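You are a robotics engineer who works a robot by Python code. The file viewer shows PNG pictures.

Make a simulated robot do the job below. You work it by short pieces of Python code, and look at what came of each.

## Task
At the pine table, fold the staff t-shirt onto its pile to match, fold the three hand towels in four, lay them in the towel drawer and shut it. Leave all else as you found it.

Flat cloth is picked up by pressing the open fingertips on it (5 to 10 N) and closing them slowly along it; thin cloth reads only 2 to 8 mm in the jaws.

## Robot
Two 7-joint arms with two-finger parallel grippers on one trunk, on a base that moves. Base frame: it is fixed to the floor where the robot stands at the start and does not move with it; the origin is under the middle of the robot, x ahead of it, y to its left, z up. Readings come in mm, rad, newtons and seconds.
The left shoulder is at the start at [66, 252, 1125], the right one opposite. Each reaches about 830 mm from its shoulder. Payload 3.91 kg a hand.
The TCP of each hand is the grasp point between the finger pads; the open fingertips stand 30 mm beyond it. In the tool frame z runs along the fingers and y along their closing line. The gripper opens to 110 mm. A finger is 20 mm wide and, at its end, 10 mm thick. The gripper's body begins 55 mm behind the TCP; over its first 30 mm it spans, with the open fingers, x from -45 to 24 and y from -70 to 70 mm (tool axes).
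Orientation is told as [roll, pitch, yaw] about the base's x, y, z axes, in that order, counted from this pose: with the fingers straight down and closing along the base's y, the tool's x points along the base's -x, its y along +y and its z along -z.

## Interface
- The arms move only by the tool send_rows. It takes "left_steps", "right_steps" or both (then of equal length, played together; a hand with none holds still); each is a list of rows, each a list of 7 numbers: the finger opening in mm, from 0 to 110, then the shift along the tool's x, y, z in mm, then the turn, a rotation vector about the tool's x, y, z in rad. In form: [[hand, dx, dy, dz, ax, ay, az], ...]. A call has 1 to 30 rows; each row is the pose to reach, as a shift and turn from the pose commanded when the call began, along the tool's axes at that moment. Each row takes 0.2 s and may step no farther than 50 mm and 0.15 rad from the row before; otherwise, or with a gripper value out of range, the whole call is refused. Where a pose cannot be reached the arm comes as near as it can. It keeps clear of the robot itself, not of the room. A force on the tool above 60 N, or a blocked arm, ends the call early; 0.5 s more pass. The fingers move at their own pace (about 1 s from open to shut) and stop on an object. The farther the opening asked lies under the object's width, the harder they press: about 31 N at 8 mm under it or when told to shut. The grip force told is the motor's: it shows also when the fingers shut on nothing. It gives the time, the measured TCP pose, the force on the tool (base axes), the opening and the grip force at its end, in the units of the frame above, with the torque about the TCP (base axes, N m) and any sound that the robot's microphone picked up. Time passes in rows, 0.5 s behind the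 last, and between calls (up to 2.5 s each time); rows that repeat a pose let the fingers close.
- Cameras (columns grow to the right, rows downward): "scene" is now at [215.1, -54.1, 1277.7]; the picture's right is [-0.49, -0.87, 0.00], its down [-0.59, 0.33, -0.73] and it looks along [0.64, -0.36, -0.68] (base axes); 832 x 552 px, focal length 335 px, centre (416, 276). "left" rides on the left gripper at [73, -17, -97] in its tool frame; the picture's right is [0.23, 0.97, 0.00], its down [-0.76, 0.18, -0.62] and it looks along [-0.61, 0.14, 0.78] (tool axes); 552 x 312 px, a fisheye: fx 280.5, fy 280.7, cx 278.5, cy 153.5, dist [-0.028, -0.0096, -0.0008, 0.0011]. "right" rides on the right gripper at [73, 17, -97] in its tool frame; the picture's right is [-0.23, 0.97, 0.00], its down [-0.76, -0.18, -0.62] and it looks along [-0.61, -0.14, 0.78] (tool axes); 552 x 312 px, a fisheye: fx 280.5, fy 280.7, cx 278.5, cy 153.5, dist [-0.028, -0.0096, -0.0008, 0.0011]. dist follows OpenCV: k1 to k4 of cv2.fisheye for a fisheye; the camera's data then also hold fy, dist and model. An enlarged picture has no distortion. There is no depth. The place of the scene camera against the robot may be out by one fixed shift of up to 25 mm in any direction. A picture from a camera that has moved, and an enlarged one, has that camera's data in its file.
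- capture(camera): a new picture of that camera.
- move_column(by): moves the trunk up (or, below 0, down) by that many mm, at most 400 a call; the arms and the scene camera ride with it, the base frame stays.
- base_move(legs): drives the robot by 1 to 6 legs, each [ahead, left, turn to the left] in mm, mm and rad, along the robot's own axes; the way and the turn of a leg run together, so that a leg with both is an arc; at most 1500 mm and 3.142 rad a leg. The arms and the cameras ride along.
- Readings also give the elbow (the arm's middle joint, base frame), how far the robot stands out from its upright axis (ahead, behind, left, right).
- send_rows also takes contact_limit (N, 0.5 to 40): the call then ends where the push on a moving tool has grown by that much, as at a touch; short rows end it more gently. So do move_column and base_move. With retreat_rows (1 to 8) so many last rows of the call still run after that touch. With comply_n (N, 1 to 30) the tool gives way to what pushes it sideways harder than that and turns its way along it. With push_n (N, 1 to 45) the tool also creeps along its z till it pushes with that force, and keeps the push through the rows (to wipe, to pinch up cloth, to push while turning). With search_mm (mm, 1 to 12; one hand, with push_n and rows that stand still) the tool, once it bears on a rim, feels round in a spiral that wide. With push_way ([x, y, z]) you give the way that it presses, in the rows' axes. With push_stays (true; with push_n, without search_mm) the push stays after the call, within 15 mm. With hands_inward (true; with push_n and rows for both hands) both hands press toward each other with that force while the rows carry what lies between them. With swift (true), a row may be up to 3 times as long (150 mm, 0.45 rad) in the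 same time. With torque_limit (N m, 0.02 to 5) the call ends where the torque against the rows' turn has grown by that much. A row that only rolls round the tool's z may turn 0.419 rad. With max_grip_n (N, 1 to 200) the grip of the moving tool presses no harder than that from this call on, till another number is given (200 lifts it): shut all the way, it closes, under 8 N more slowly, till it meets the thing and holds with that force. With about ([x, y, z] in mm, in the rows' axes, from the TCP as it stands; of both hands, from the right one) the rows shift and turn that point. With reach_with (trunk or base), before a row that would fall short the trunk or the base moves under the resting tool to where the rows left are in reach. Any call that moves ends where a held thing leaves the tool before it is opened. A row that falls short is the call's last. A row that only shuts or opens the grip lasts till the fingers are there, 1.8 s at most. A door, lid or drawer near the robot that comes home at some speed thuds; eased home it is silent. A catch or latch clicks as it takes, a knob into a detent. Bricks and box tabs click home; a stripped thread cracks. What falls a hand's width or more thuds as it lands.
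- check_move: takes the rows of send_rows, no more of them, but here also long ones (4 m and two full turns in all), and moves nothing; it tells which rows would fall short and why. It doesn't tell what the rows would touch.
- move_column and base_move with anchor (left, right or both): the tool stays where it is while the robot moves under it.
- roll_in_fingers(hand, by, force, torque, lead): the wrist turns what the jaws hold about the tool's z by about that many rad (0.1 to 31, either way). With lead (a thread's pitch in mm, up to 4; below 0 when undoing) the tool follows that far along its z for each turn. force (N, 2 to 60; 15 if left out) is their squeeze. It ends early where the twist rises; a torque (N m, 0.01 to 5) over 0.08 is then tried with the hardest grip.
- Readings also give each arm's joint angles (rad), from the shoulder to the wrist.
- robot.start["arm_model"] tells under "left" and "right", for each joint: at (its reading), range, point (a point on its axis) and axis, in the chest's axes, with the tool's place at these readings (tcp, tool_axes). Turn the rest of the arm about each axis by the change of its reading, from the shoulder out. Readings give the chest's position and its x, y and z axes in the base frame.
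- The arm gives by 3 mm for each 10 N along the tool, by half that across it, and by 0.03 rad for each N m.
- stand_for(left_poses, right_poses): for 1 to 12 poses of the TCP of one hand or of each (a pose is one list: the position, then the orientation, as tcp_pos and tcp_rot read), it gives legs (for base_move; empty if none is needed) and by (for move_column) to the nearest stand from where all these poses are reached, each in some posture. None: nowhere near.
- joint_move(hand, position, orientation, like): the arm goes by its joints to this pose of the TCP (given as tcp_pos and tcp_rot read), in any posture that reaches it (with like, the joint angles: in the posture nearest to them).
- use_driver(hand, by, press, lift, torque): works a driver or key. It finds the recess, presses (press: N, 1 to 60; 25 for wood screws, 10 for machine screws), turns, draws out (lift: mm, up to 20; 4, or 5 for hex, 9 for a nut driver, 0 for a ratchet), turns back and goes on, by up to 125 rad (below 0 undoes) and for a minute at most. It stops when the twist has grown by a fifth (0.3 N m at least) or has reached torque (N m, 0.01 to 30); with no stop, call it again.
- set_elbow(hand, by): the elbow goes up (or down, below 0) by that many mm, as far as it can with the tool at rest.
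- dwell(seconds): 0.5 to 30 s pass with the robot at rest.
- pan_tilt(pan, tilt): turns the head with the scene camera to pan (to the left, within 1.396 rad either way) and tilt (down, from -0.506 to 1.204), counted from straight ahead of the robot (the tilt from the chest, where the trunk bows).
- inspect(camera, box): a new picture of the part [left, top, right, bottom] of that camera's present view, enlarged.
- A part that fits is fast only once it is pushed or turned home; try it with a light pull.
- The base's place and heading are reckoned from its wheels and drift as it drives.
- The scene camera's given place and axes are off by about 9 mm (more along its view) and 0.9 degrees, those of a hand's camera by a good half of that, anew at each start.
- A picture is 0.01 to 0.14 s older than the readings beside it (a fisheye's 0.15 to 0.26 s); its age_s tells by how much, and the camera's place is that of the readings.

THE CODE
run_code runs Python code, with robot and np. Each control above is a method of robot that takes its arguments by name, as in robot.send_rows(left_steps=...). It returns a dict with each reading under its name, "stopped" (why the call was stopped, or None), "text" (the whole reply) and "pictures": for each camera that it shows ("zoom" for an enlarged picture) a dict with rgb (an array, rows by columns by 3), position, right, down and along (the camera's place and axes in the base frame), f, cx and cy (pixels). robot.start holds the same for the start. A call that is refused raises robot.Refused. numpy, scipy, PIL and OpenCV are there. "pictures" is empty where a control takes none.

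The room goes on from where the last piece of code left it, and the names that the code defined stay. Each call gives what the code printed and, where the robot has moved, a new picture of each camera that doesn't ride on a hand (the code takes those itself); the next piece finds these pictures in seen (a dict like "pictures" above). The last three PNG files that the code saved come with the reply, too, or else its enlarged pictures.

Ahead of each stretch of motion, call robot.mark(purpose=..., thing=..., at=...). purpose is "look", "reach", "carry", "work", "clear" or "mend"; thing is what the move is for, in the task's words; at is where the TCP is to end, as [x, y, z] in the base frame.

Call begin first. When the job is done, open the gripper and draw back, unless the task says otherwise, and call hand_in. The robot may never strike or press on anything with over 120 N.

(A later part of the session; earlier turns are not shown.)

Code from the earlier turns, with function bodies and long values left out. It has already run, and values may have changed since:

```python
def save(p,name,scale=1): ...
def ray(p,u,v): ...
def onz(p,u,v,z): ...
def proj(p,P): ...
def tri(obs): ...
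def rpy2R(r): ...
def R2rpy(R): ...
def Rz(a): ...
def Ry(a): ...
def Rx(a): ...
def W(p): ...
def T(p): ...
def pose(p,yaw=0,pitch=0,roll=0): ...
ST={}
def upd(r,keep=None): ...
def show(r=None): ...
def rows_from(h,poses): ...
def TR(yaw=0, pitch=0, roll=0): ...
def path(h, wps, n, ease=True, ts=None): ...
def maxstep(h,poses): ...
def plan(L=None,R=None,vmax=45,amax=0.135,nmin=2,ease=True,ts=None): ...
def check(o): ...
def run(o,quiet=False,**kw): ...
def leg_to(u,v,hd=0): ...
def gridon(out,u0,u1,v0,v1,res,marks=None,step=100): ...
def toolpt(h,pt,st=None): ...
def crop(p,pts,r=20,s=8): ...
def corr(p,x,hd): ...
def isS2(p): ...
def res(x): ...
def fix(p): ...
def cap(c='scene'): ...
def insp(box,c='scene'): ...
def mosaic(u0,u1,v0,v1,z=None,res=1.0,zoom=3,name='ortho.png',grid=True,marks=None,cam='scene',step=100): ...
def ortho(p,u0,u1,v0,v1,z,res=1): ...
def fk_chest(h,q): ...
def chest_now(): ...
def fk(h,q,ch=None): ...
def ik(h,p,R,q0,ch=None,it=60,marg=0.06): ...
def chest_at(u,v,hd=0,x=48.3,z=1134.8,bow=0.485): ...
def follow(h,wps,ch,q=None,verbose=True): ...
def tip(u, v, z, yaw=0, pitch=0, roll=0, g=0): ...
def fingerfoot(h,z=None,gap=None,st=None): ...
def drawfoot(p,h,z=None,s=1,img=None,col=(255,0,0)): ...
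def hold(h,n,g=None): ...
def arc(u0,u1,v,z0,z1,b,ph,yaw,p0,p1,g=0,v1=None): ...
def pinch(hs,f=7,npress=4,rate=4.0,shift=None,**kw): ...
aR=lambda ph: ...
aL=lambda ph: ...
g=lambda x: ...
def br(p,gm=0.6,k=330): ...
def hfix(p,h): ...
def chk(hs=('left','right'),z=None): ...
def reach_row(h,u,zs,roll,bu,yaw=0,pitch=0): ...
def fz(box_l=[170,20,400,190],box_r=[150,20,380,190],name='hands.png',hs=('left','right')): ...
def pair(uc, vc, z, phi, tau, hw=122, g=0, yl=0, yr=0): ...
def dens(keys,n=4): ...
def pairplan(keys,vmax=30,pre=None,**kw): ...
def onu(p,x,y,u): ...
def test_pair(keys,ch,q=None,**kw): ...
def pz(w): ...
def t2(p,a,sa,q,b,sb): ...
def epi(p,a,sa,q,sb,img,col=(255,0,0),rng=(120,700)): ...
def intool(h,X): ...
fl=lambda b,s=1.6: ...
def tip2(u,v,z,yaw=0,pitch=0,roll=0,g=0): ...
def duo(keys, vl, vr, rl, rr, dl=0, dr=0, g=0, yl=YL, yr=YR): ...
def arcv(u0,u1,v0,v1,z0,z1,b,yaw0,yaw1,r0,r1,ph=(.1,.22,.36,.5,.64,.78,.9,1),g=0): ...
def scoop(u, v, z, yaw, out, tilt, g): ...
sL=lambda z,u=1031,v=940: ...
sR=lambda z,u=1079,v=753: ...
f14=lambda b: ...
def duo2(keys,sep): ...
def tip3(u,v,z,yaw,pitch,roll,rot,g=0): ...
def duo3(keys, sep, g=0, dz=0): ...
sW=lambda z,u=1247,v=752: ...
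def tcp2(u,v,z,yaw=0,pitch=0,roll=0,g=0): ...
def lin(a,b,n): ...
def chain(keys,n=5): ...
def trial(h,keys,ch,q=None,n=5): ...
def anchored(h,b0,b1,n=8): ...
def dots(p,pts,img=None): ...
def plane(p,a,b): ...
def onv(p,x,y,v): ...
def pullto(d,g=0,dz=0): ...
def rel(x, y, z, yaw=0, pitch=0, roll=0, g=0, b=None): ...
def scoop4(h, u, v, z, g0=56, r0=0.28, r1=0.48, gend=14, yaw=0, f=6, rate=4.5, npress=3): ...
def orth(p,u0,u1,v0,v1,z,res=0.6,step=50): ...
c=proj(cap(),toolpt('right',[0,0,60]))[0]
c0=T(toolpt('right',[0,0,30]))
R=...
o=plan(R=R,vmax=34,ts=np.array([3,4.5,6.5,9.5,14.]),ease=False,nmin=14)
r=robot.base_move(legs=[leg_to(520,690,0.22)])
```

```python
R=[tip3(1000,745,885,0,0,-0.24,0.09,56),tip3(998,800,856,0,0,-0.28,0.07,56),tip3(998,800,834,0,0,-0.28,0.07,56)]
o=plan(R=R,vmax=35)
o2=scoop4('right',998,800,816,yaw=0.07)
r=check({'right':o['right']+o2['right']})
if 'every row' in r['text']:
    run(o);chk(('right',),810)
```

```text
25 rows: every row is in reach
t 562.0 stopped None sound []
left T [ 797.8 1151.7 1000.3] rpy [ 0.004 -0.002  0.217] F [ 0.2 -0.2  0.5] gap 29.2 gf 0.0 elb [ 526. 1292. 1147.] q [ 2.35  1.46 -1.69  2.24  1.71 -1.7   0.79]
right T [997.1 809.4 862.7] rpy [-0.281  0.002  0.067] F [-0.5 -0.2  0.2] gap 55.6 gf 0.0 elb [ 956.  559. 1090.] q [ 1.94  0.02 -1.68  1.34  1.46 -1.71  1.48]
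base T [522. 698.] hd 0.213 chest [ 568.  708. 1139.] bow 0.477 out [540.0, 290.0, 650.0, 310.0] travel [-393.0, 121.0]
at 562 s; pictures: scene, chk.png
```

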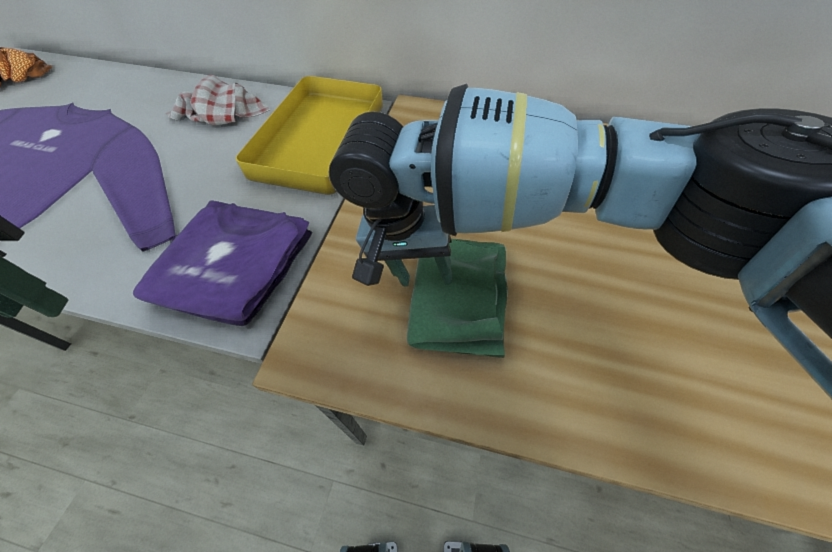

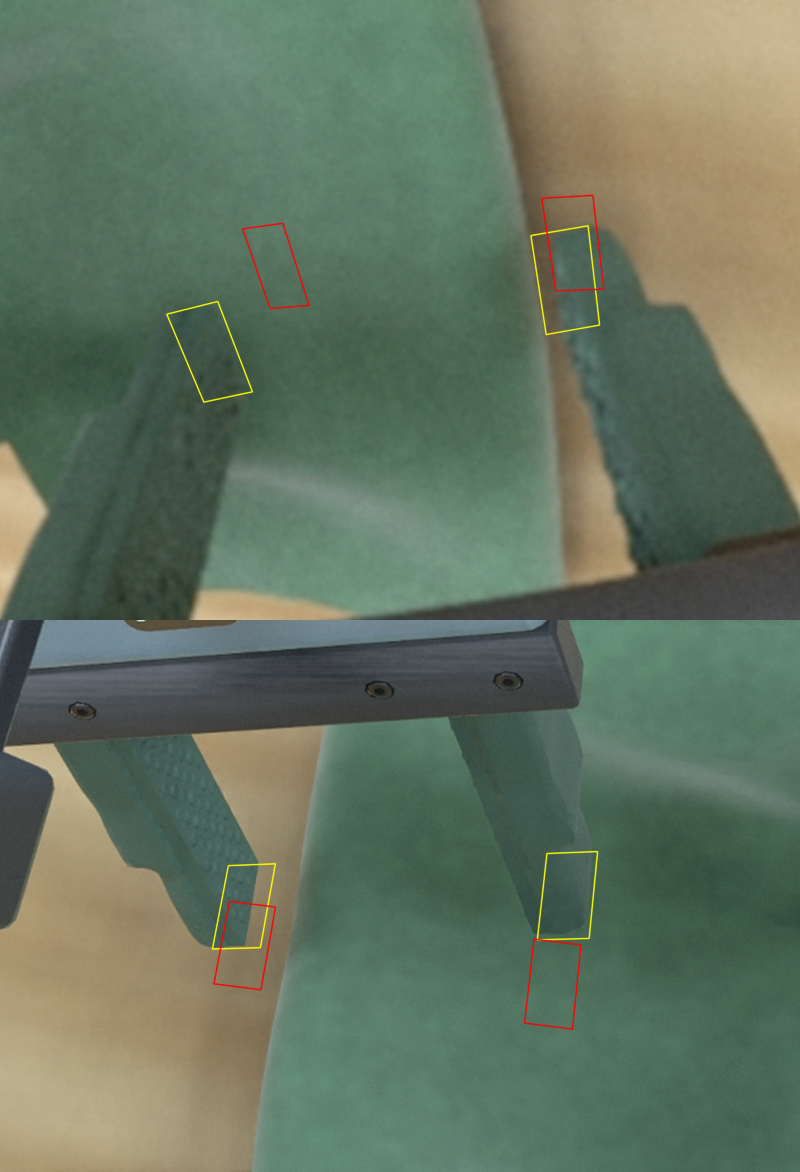

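```python
run(plan(R=[tip3(998,799,816,0,0,-0.28,0.07,56)],vmax=8),quiet=True)
r=run(scoop4('right',998,799,816,yaw=0.07),push_n=6,max_grip_n=30)
c0=T(toolpt('right',[0,0,30]));print(c0.round(1))
c=proj(cap(),toolpt('right',[0,0,30]))[0]
save(np.hstack([br(insp([150,20,380,190],'right'),0.8,270),br(insp([c[0]-90,c[1]-60,c[0]+130,c[1]+86]),0.8,270)[:552]]),'z.png')
if ST['right_finger_gap']>11:
    robot.mark(purpose='carry',thing='green hand towel',at=[float(x) for x in tip(640,-255,712)[0]])
    R=[tip3(998,c0[1]-8,845,0,0,-0.45,0.07),tip3(999,c0[1]-40,900,0,0,-0.3,0.07),tip3(998,c0[1]-85,945,0,0,-0.12,0.08),tip3(975,c0[1]-140,1010,0,0,0,0.1)]
    o=plan(R=R,vmax=26)
    r=check(o)
    if 'every row' in r['text']:
        run(o)
        c=proj(cap(),toolpt('right',[0,0,30]))[0]
        save(np.hstack([br(insp([90,0,460,260],'right'),0.8,270),br(insp([c[0]-170,c[1]-80,c[0]+160,c[1]+140]),0.8,270)[:552]]),'z2.png')
```

```text
t 566.9 stopped None sound []
left T [ 797.6 1151.8 1000.2] rpy [ 0.004 -0.002  0.217] F [ 0.2 -0.2  0.4] gap 29.2 gf 0.0 elb [ 526. 1292. 1147.] q [ 2.35  1.46 -1.69  2.24  1.71 -1.7   0.79]
right T [998.3 788.7 836. ] rpy [-0.484 -0.     0.069] F [-0.4  2.   5.1] gap 11.2 gf 31.6 elb [ 947.  580. 1076.] q [ 1.9  -0.05 -1.77  1.23  1.44 -1.82  1.45]
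base T [522. 698.] hd 0.213 chest [ 568.  708. 1139.] bow 0.477 out [540.0, 290.0, 650.0, 310.0] travel [-393.0, 121.0]
[999.3 774.7 809.4]
14 rows: every row is in reach
t 570.2 stopped None sound []
left T [ 797.9 1151.6 1000.2] rpy [ 0.004 -0.002  0.217] F [ 0.1 -0.4  0.2] gap 29.2 gf 0.0 elb [ 526. 1292. 1146.] q [ 2.36  1.46 -1.68  2.24  1.71 -1.7   0.8 ]
right T [ 975.4  633.3 1036.9] rpy [0.    0.002 0.1  ] F [-0.8 -0.1 -0.6] gap 11.2 gf 30.3 elb [ 938.  330. 1186.] q [ 2.25  0.72 -1.5   2.03  1.8  -1.68  1.44]
base T [522. 698.] hd 0.213 chest [ 568.  708. 1138.] bow 0.479 out [480.0, 290.0, 650.0, 510.0] travel [-393.0, 121.0]
at 572 s; pictures: scene, z.png, z2.png
```

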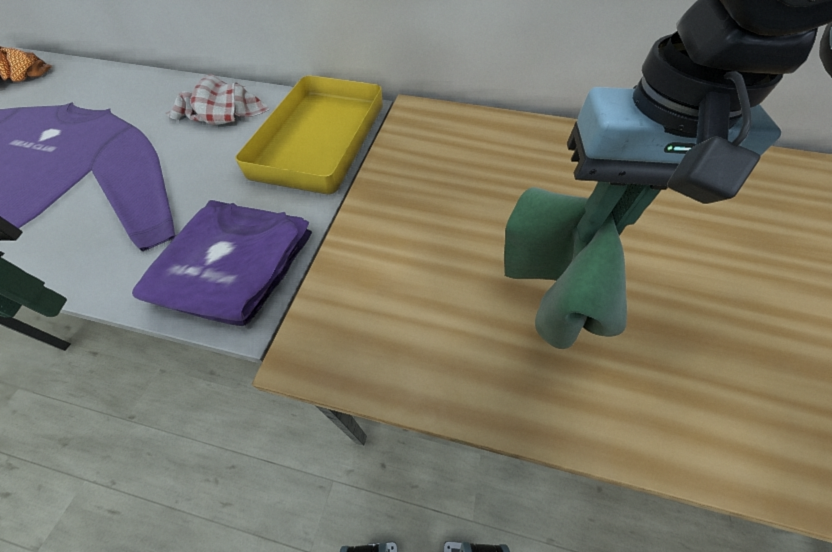

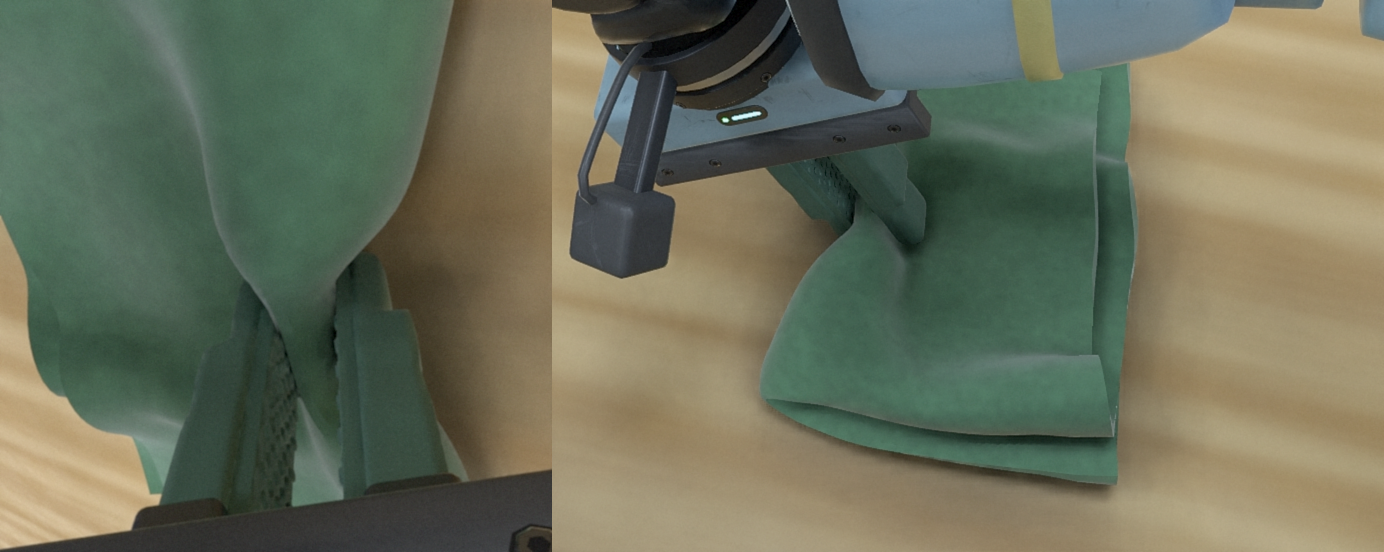

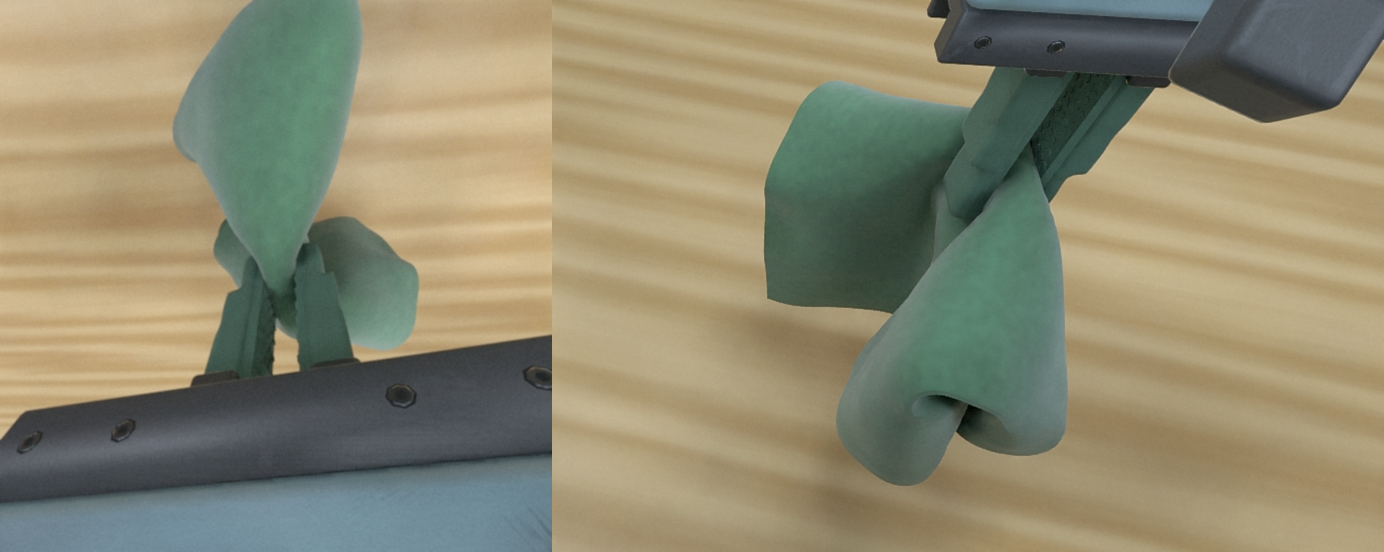

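```python
pG=insp([480,165,660,365]);hG=hfix(insp([120,0,460,300],'right'),'right')
save(br(pG,0.7,300),'z.png',1.5);save(br(hG,0.8,280),'z2.png',1.8)
print(T(pG['position']).round(),T(hG['position']).round(),pG['rgb'].shape,hG['rgb'].shape)
```

```text
[ 721.  765. 1267.] [ 904.  644. 1137.] (552, 832, 3) (552, 552, 3)
at 572 s; pictures: z.png, z2.png
```

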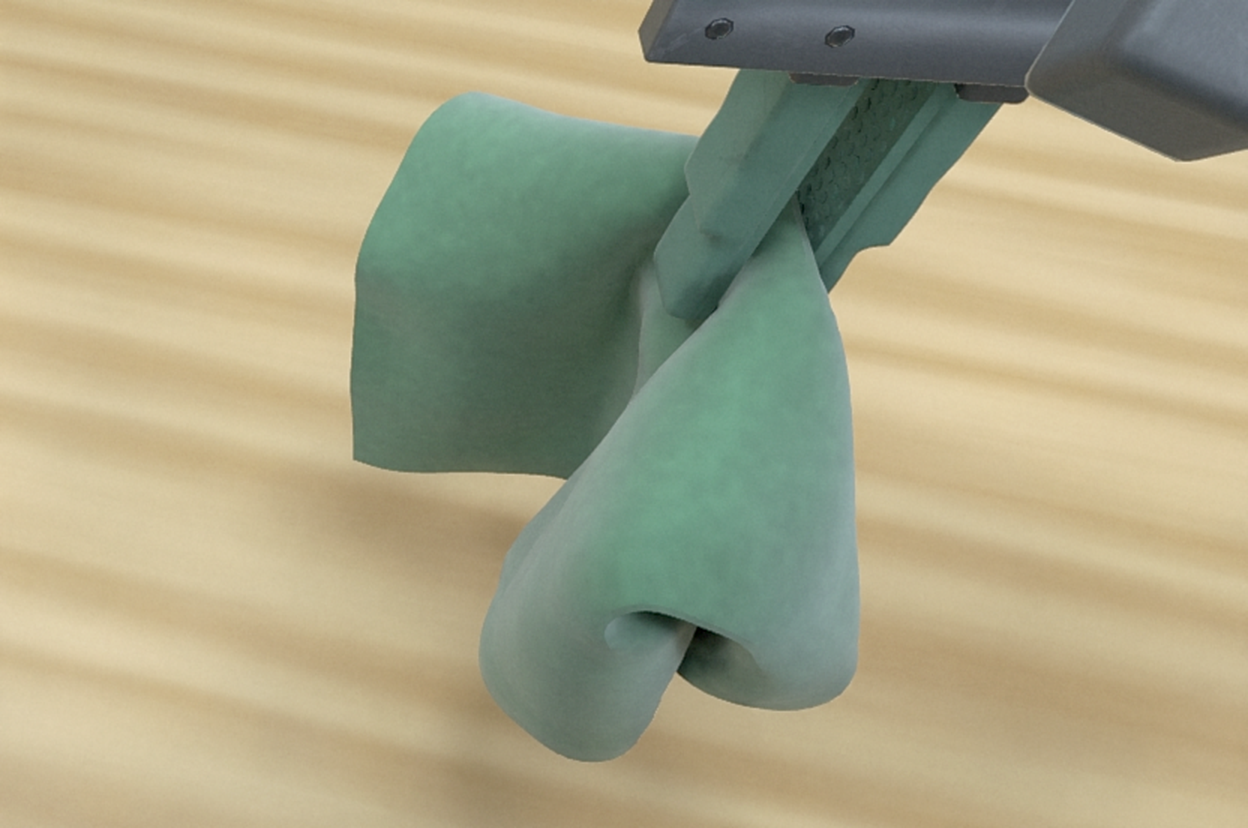

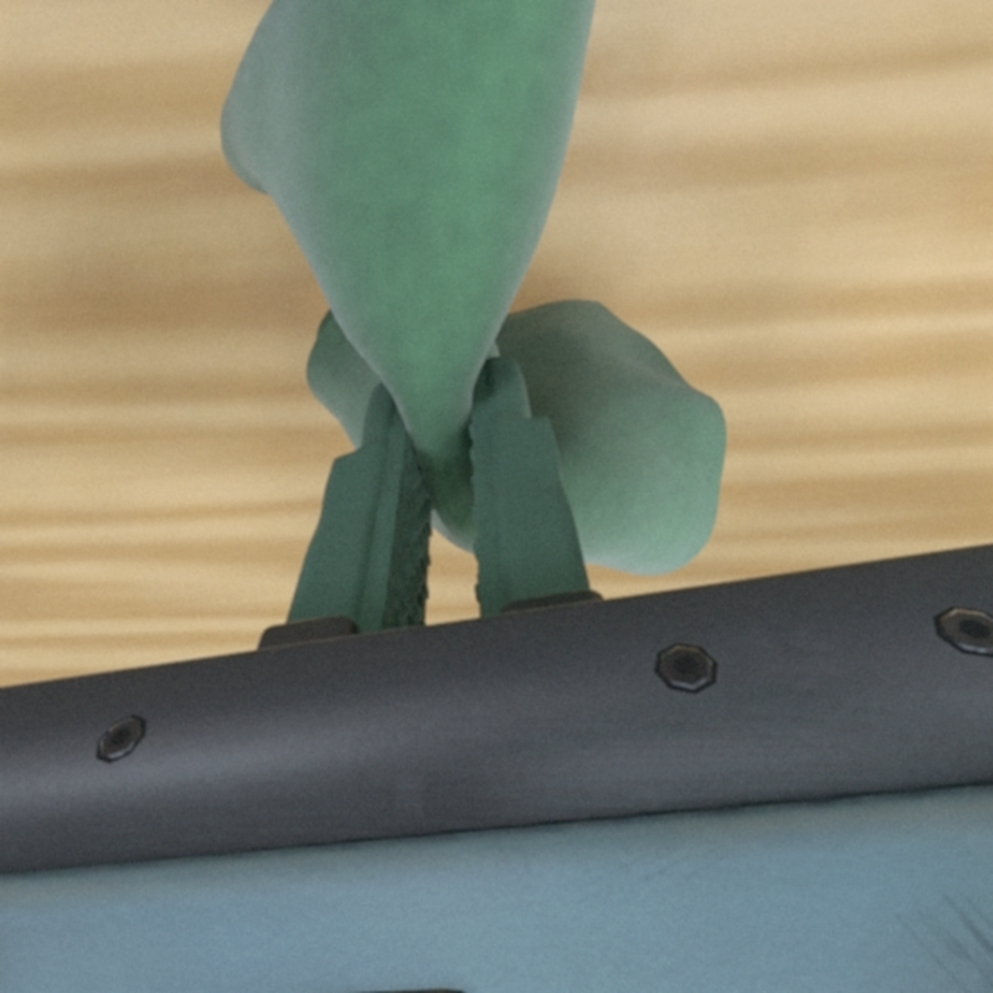

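```python
r=robot.base_move(legs=[leg_to(450,228,-0.9)]);upd(r);show(r)
R=[tip3(608,-165,940,0,0,0.15,-0.25),tip3(608,-160,870,0,0,0.4,-0.02)]
R2=[tip3(608,-175,825,0,0,0.55,-0.02),tip3(608,-235,765,0,0,0.7,-0.02),tip3(608,-280,722,0,0,0.7,-0.02)]
o=plan(R=R,vmax=30)
r=check(plan(R=R+R2,vmax=30))
if 'every row' in r['text']:
    run(o)
    c=proj(cap(),toolpt('right',[0,0,100]))[0]
    save(np.hstack([br(insp([90,0,460,260],'right'),0.8,270),br(insp([c[0]-130,c[1]-80,c[0]+130,c[1]+93]),0.8,270)[:552]]),'z.png')
```

```text
t 576.8 stopped None sound []
left T [ 981.2  190.1 1000.2] rpy [ 0.005 -0.002 -0.881] F [-0.1 -0.   0.4] gap 29.2 gf 0.2 elb [ 983.  496. 1146.] q [ 2.36  1.46 -1.68  2.24  1.71 -1.7   0.8 ]
right T [ 601.1 -203.6 1036.6] rpy [ 0.     0.002 -0.998] F [-0.7  0.8 -0.4] gap 10.8 gf 31.2 elb [ 313. -309. 1185.] q [ 2.25  0.72 -1.5   2.03  1.8  -1.68  1.44]
base T [455. 230.] hd -0.891 chest [ 482.  193. 1138.] bow 0.479 out [480.0, 290.0, 650.0, 510.0] travel [-393.0, 121.0]
23 rows: every row is in reach
t 580.0 stopped None sound []
left T [ 981.1  190.1 1000.3] rpy [ 0.003 -0.002 -0.881] F [-0.1 -0.   0.2] gap 29.2 gf 0.0 elb [ 982.  496. 1146.] q [ 2.36  1.46 -1.68  2.24  1.71 -1.7   0.8 ]
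right T [ 607.8 -172.   897.5] rpy [ 0.403  0.002 -0.02 ] F [-0.4  0.7 -0.6] gap 11.2 gf 31.3 elb [ 305. -310. 1077.] q [ 1.84  0.74 -1.49  1.94  1.79 -1.45  0.3 ]
base T [455. 230.] hd -0.891 chest [ 482.  193. 1139.] bow 0.479 out [520.0, 290.0, 650.0, 520.0] travel [-393.0, 121.0]
at 582 s; pictures: scene, z.png
```

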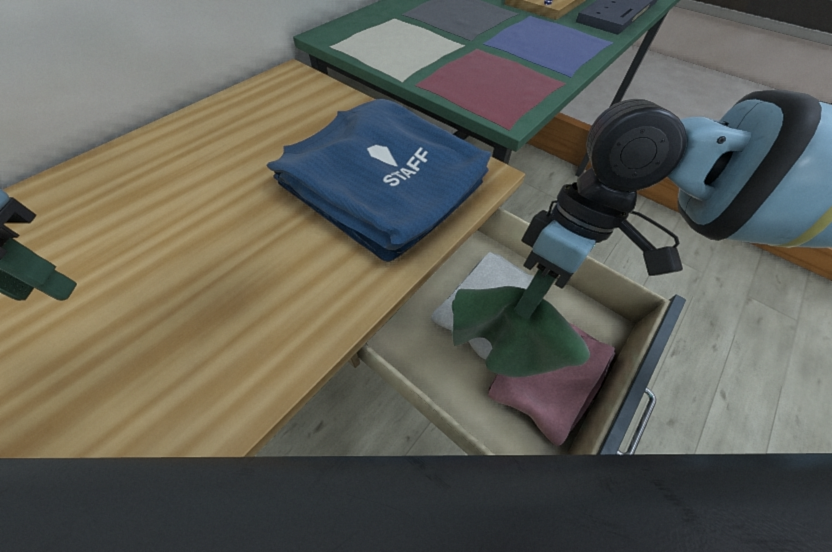

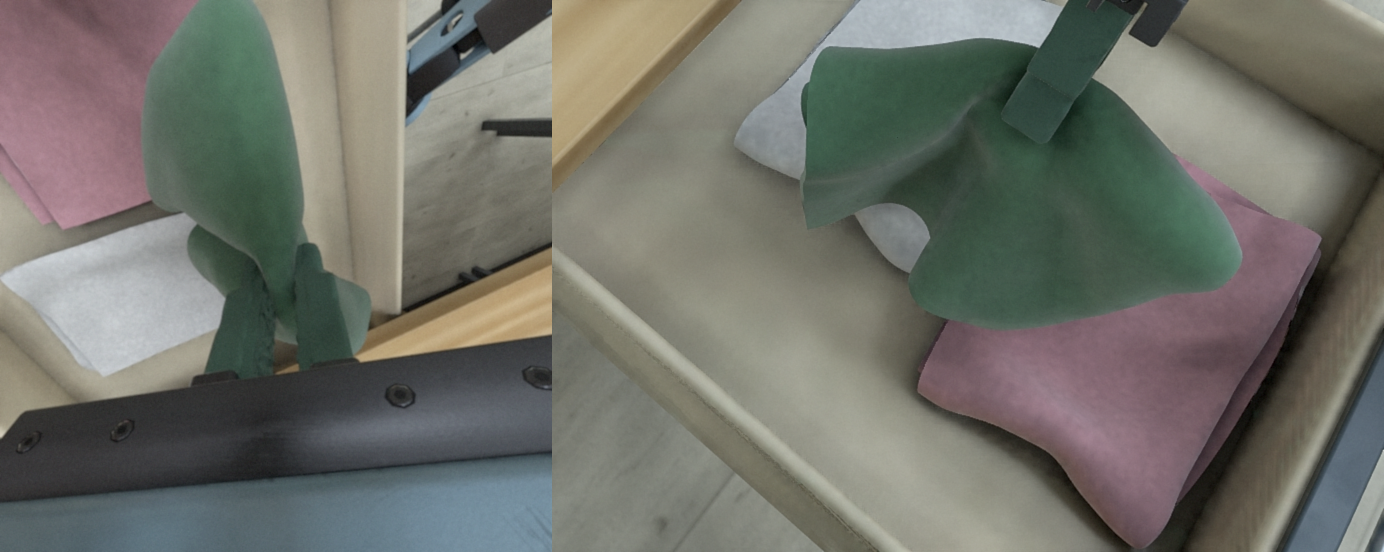

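```python
R2=[tip3(606,-185,828,0,0,0.55,-0.02),tip3(606,-245,768,0,0,0.7,-0.02),tip3(606,-288,728,0,0,0.75,-0.02)]
o=plan(R=R2,vmax=20)
r=check(o)
if 'every row' in r['text']:
    run(o)
    c=proj(cap(),toolpt('right',[0,0,70]))[0]
    save(np.hstack([br(insp([90,0,460,260],'right'),0.8,270),br(insp([c[0]-115,c[1]-70,c[0]+115,c[1]+83]),0.7,290)[:552]]),'z.png')
```

```text
14 rows: every row is in reach
t 584.9 stopped None sound []
left T [ 981.   190.2 1000.2] rpy [ 0.005 -0.002 -0.881] F [-0.   0.1  0.4] gap 29.2 gf 0.1 elb [ 983.  495. 1146.] q [ 2.36  1.46 -1.68  2.24  1.71 -1.7   0.8 ]
right T [ 604.4 -308.2  749.9] rpy [ 0.749  0.003 -0.018] F [-0.8  0.3  0.5] gap 11.2 gf 30.9 elb [ 360. -282.  998.] q [ 1.59  0.53 -1.47  0.93  1.98 -1.61 -0.55]
base T [455. 230.] hd -0.891 chest [ 482.  193. 1138.] bow 0.48 out [670.0, 290.0, 650.0, 460.0] travel [-393.0, 121.0]
at 585 s; pictures: scene, z.png
```

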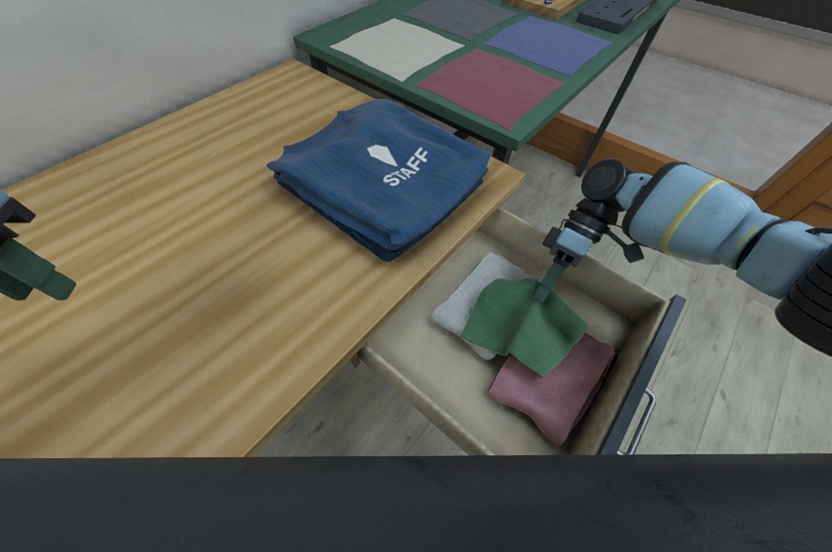

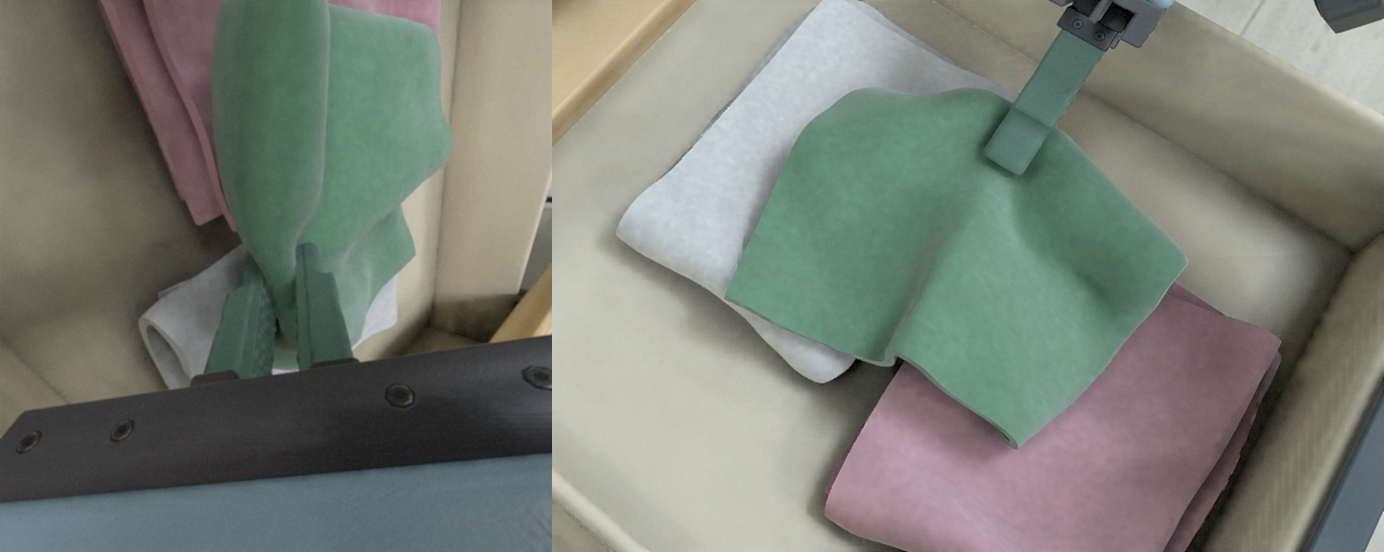

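```python
mosaic(420,800,-420,-40,z=715,res=0.45,step=50,name='drawer.png',zoom=4)
save(br(insp([440,260,610,390]),0.6,320),'z.png',1.5)
save(br(insp([100,0,440,200],'right'),0.8,270),'z2.png',1.6)
```

```text
at 585 s; pictures: drawer.png, z.png, z2.png
```

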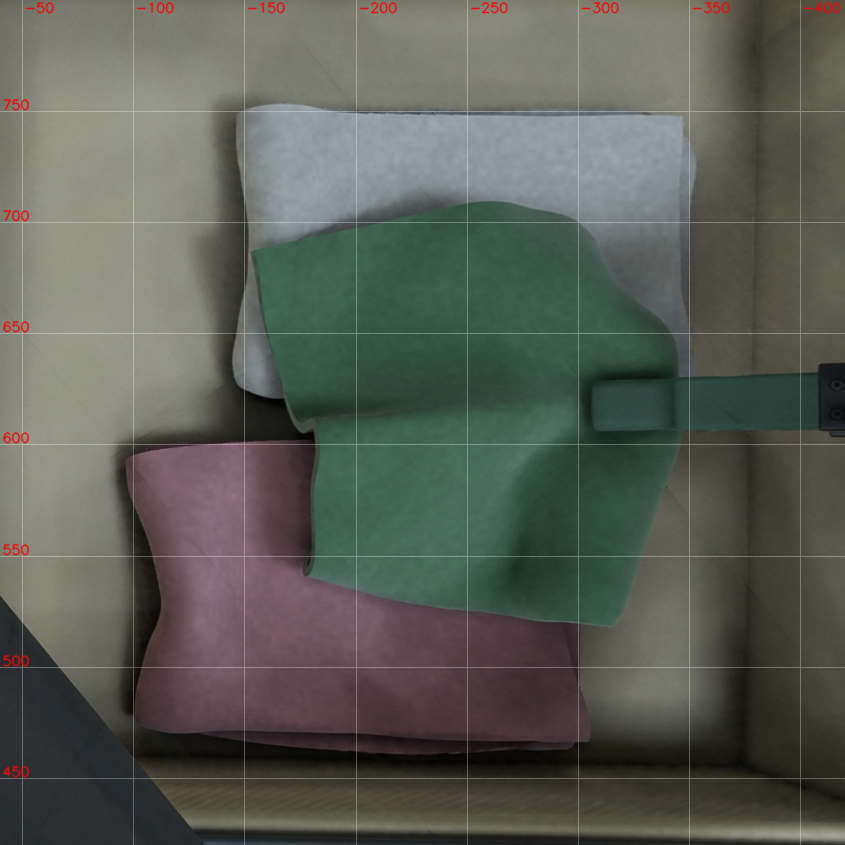

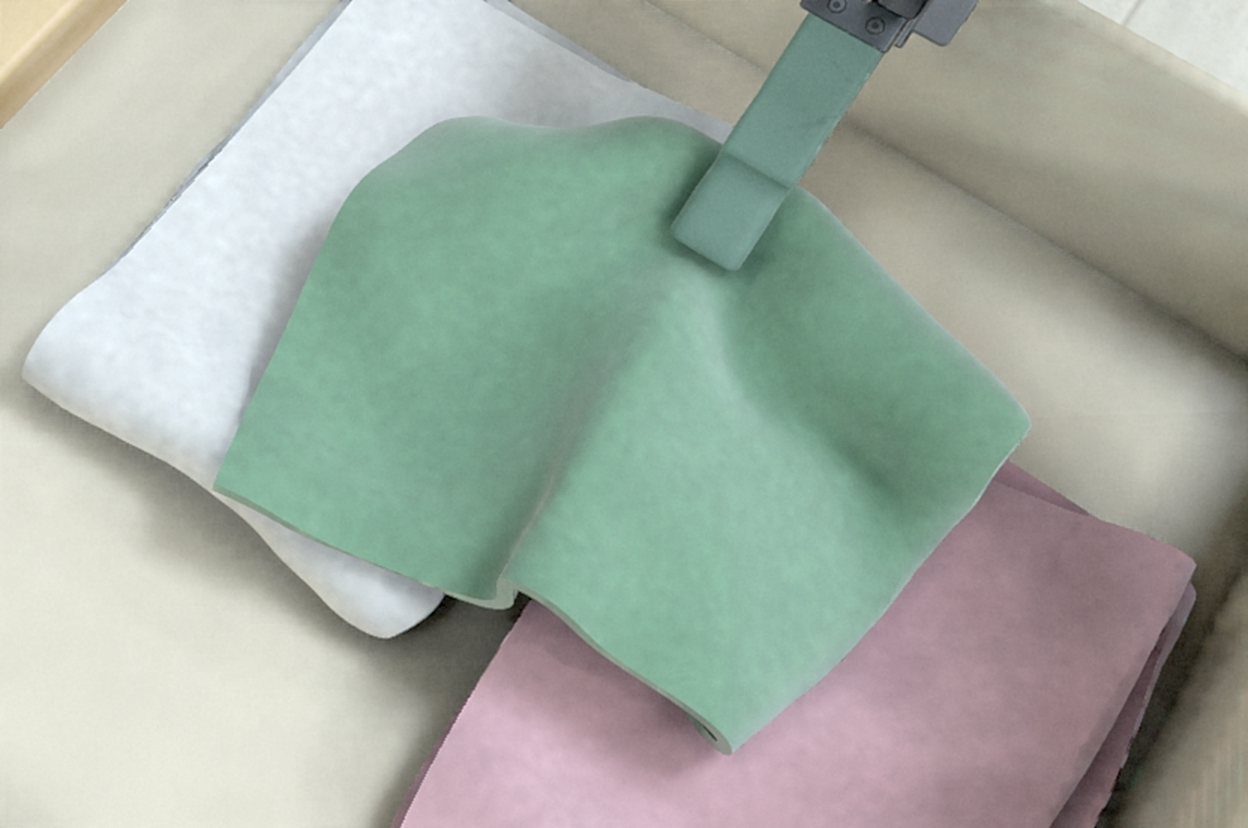

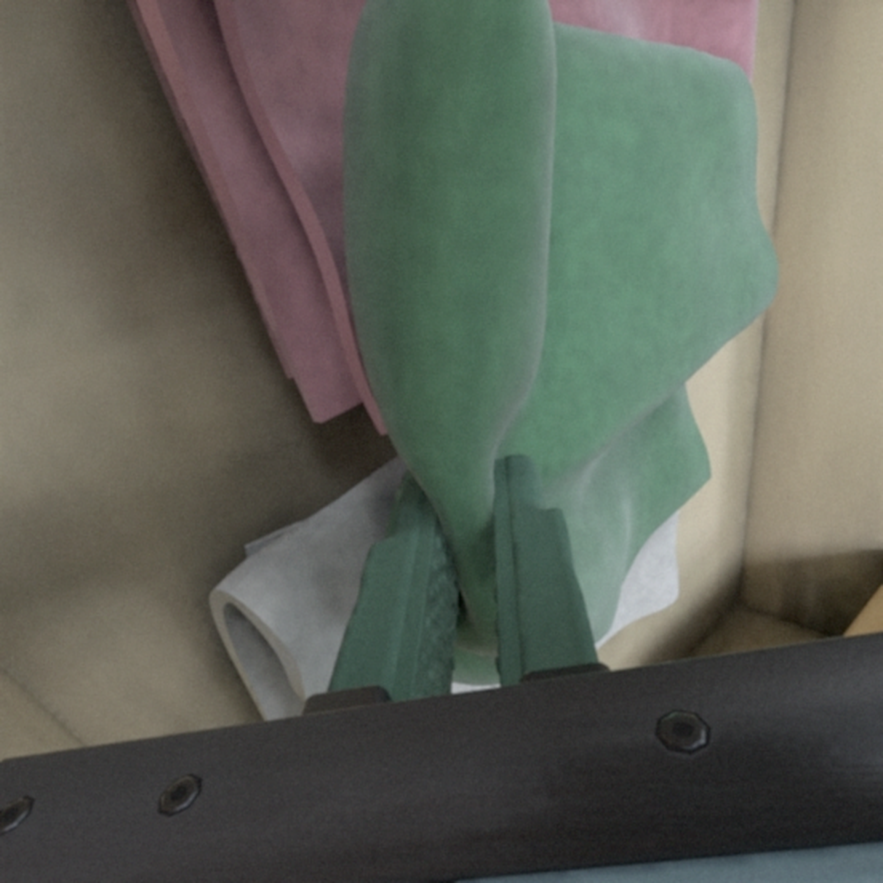

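```python
RO=np.pi/2-0.03
R=[tip3(603,-250,790,0,0,0.6,0.0),tip3(570,-215,870,0,0,0.3,0.5),tip3(470,-205,912,0,0,0.15,1.15),tip3(378,-203,885,0,0,0.25,RO),tip3(380,-203,845,0,0,0.4,RO)]
R2=[tip3(420,-203,812,0,0,0.6,RO),tip3(470,-202,788,0,0,0.8,RO)]
R3=[tip3(530,-201,758,0,0,0.85,RO),tip3(578,-200,724,0,0,0.75,RO)]
o=plan(R=R,vmax=32)
r=check(plan(R=R+R2+R3,vmax=45))
if 'every row' in r['text']:
    robot.mark(purpose='mend',thing='green hand towel',at=[float(x) for x in R3[-1][0]])
    run(o)
    c=proj(cap(),toolpt('right',[0,0,70]))[0]
    save(np.hstack([br(insp([90,0,460,260],'right'),0.8,270),br(insp([c[0]-150,c[1]-80,c[0]+120,c[1]+100]),0.7,290)[:552]]),'z.png')
```

```text
27 rows: every row is in reach
t 589.5 stopped None sound []
left T [ 981.2  190.1 1000.2] rpy [ 0.005 -0.002 -0.881] F [ 0.  -0.1  0.5] gap 29.2 gf 0.1 elb [ 983.  495. 1146.] q [ 2.36  1.46 -1.68  2.24  1.71 -1.7   0.8 ]
right T [ 391.  -203.4  872.3] rpy [0.4   0.002 1.545] F [ 0.   0.5 -0.7] gap 10.8 gf 30.4 elb [ 171. -287. 1093.] q [ 1.84  1.16 -1.66  2.39  1.46 -1.82 -1.17]
base T [455. 230.] hd -0.891 chest [ 482.  193. 1138.] bow 0.48 out [420.0, 290.0, 650.0, 610.0] travel [-393.0, 121.0]
at 590 s; pictures: scene, z.png
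```

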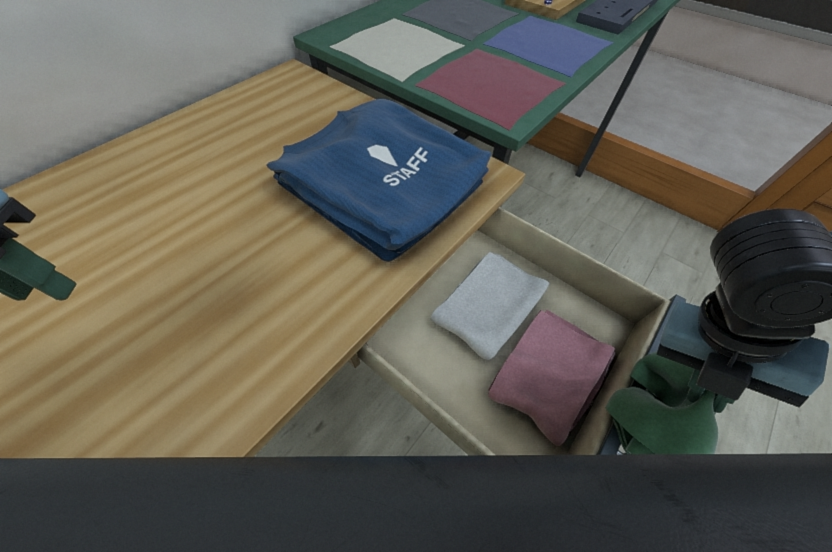

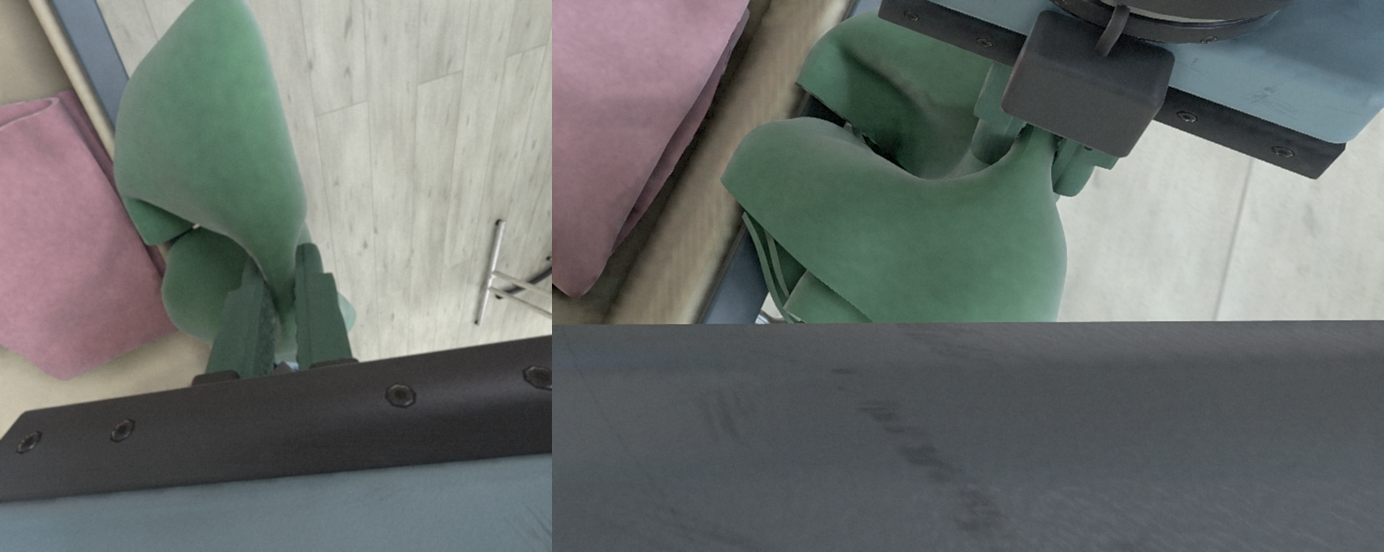

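```python
R=[tip3(340,-210,842,0,0,0.35,RO),tip3(335,-210,822,0,0,0.4,RO)]
R2=[tip3(385,-206,805,0,0,0.6,RO),tip3(440,-203,790,0,0,0.8,RO),tip3(480,-202,784,0,0,0.9,RO)]
o=plan(R=R+R2,vmax=20)
r=check(o)
if 'every row' in r['text']:
    run(o)
    c=proj(cap(),toolpt('right',[0,0,70]))[0]
    save(np.hstack([br(insp([90,0,460,260],'right'),0.8,270),br(insp([c[0]-150,c[1]-100,c[0]+120,c[1]+80]),0.7,290)[:552]]),'z.png')
```

```text
17 rows: every row is in reach
t 594.0 stopped None sound []
left T [ 981.   190.  1000.4] rpy [ 0.005 -0.002 -0.881] F [-0.1 -0.1  0.5] gap 29.2 gf 0.0 elb [ 983.  495. 1145.] q [ 2.36  1.46 -1.68  2.24  1.72 -1.7   0.8 ]
right T [ 503.5 -202.9  803.2] rpy [0.893 0.002 1.542] F [ 0.5 -1.1  0. ] gap 10.8 gf 31.3 elb [ 408. -294. 1090.] q [ 1.98  0.42 -2.12  1.7   1.79 -1.82 -1.15]
base T [455. 230.] hd -0.891 chest [ 482.  193. 1137.] bow 0.48 out [520.0, 290.0, 650.0, 440.0] travel [-393.0, 121.0]
at 594 s; pictures: scene, z.png
```

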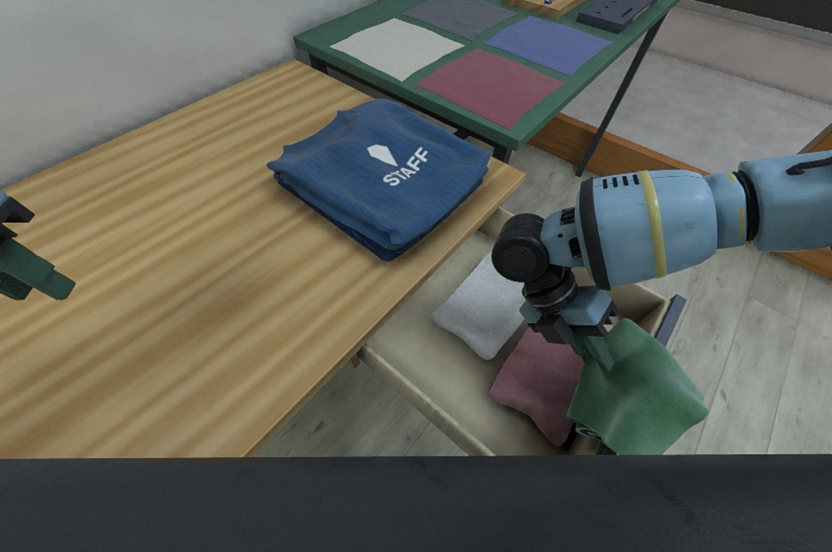

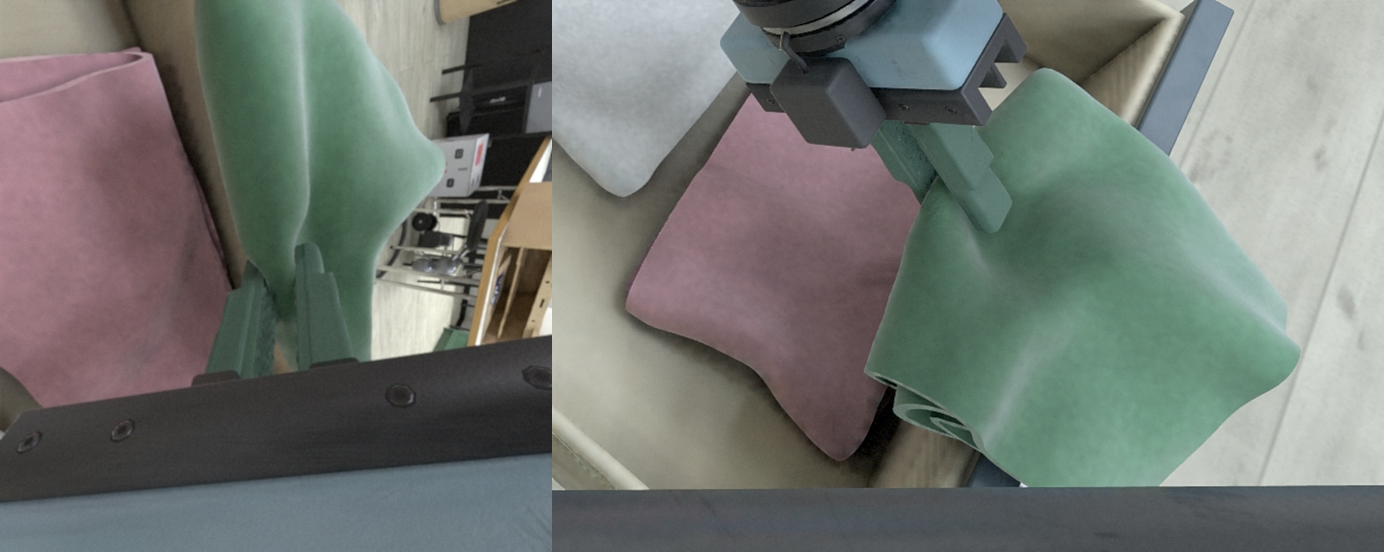

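```python
save(br(insp([555,390,645,456]),0.55,330),'z.png',1.4)
save(br(insp([550,300,730,458]),0.6,320),'z2.png',1.4)
save(br(cap('left'),0.8,280),'l.png',2)
```

```text
at 594 s; pictures: z.png, z2.png, l.png
```

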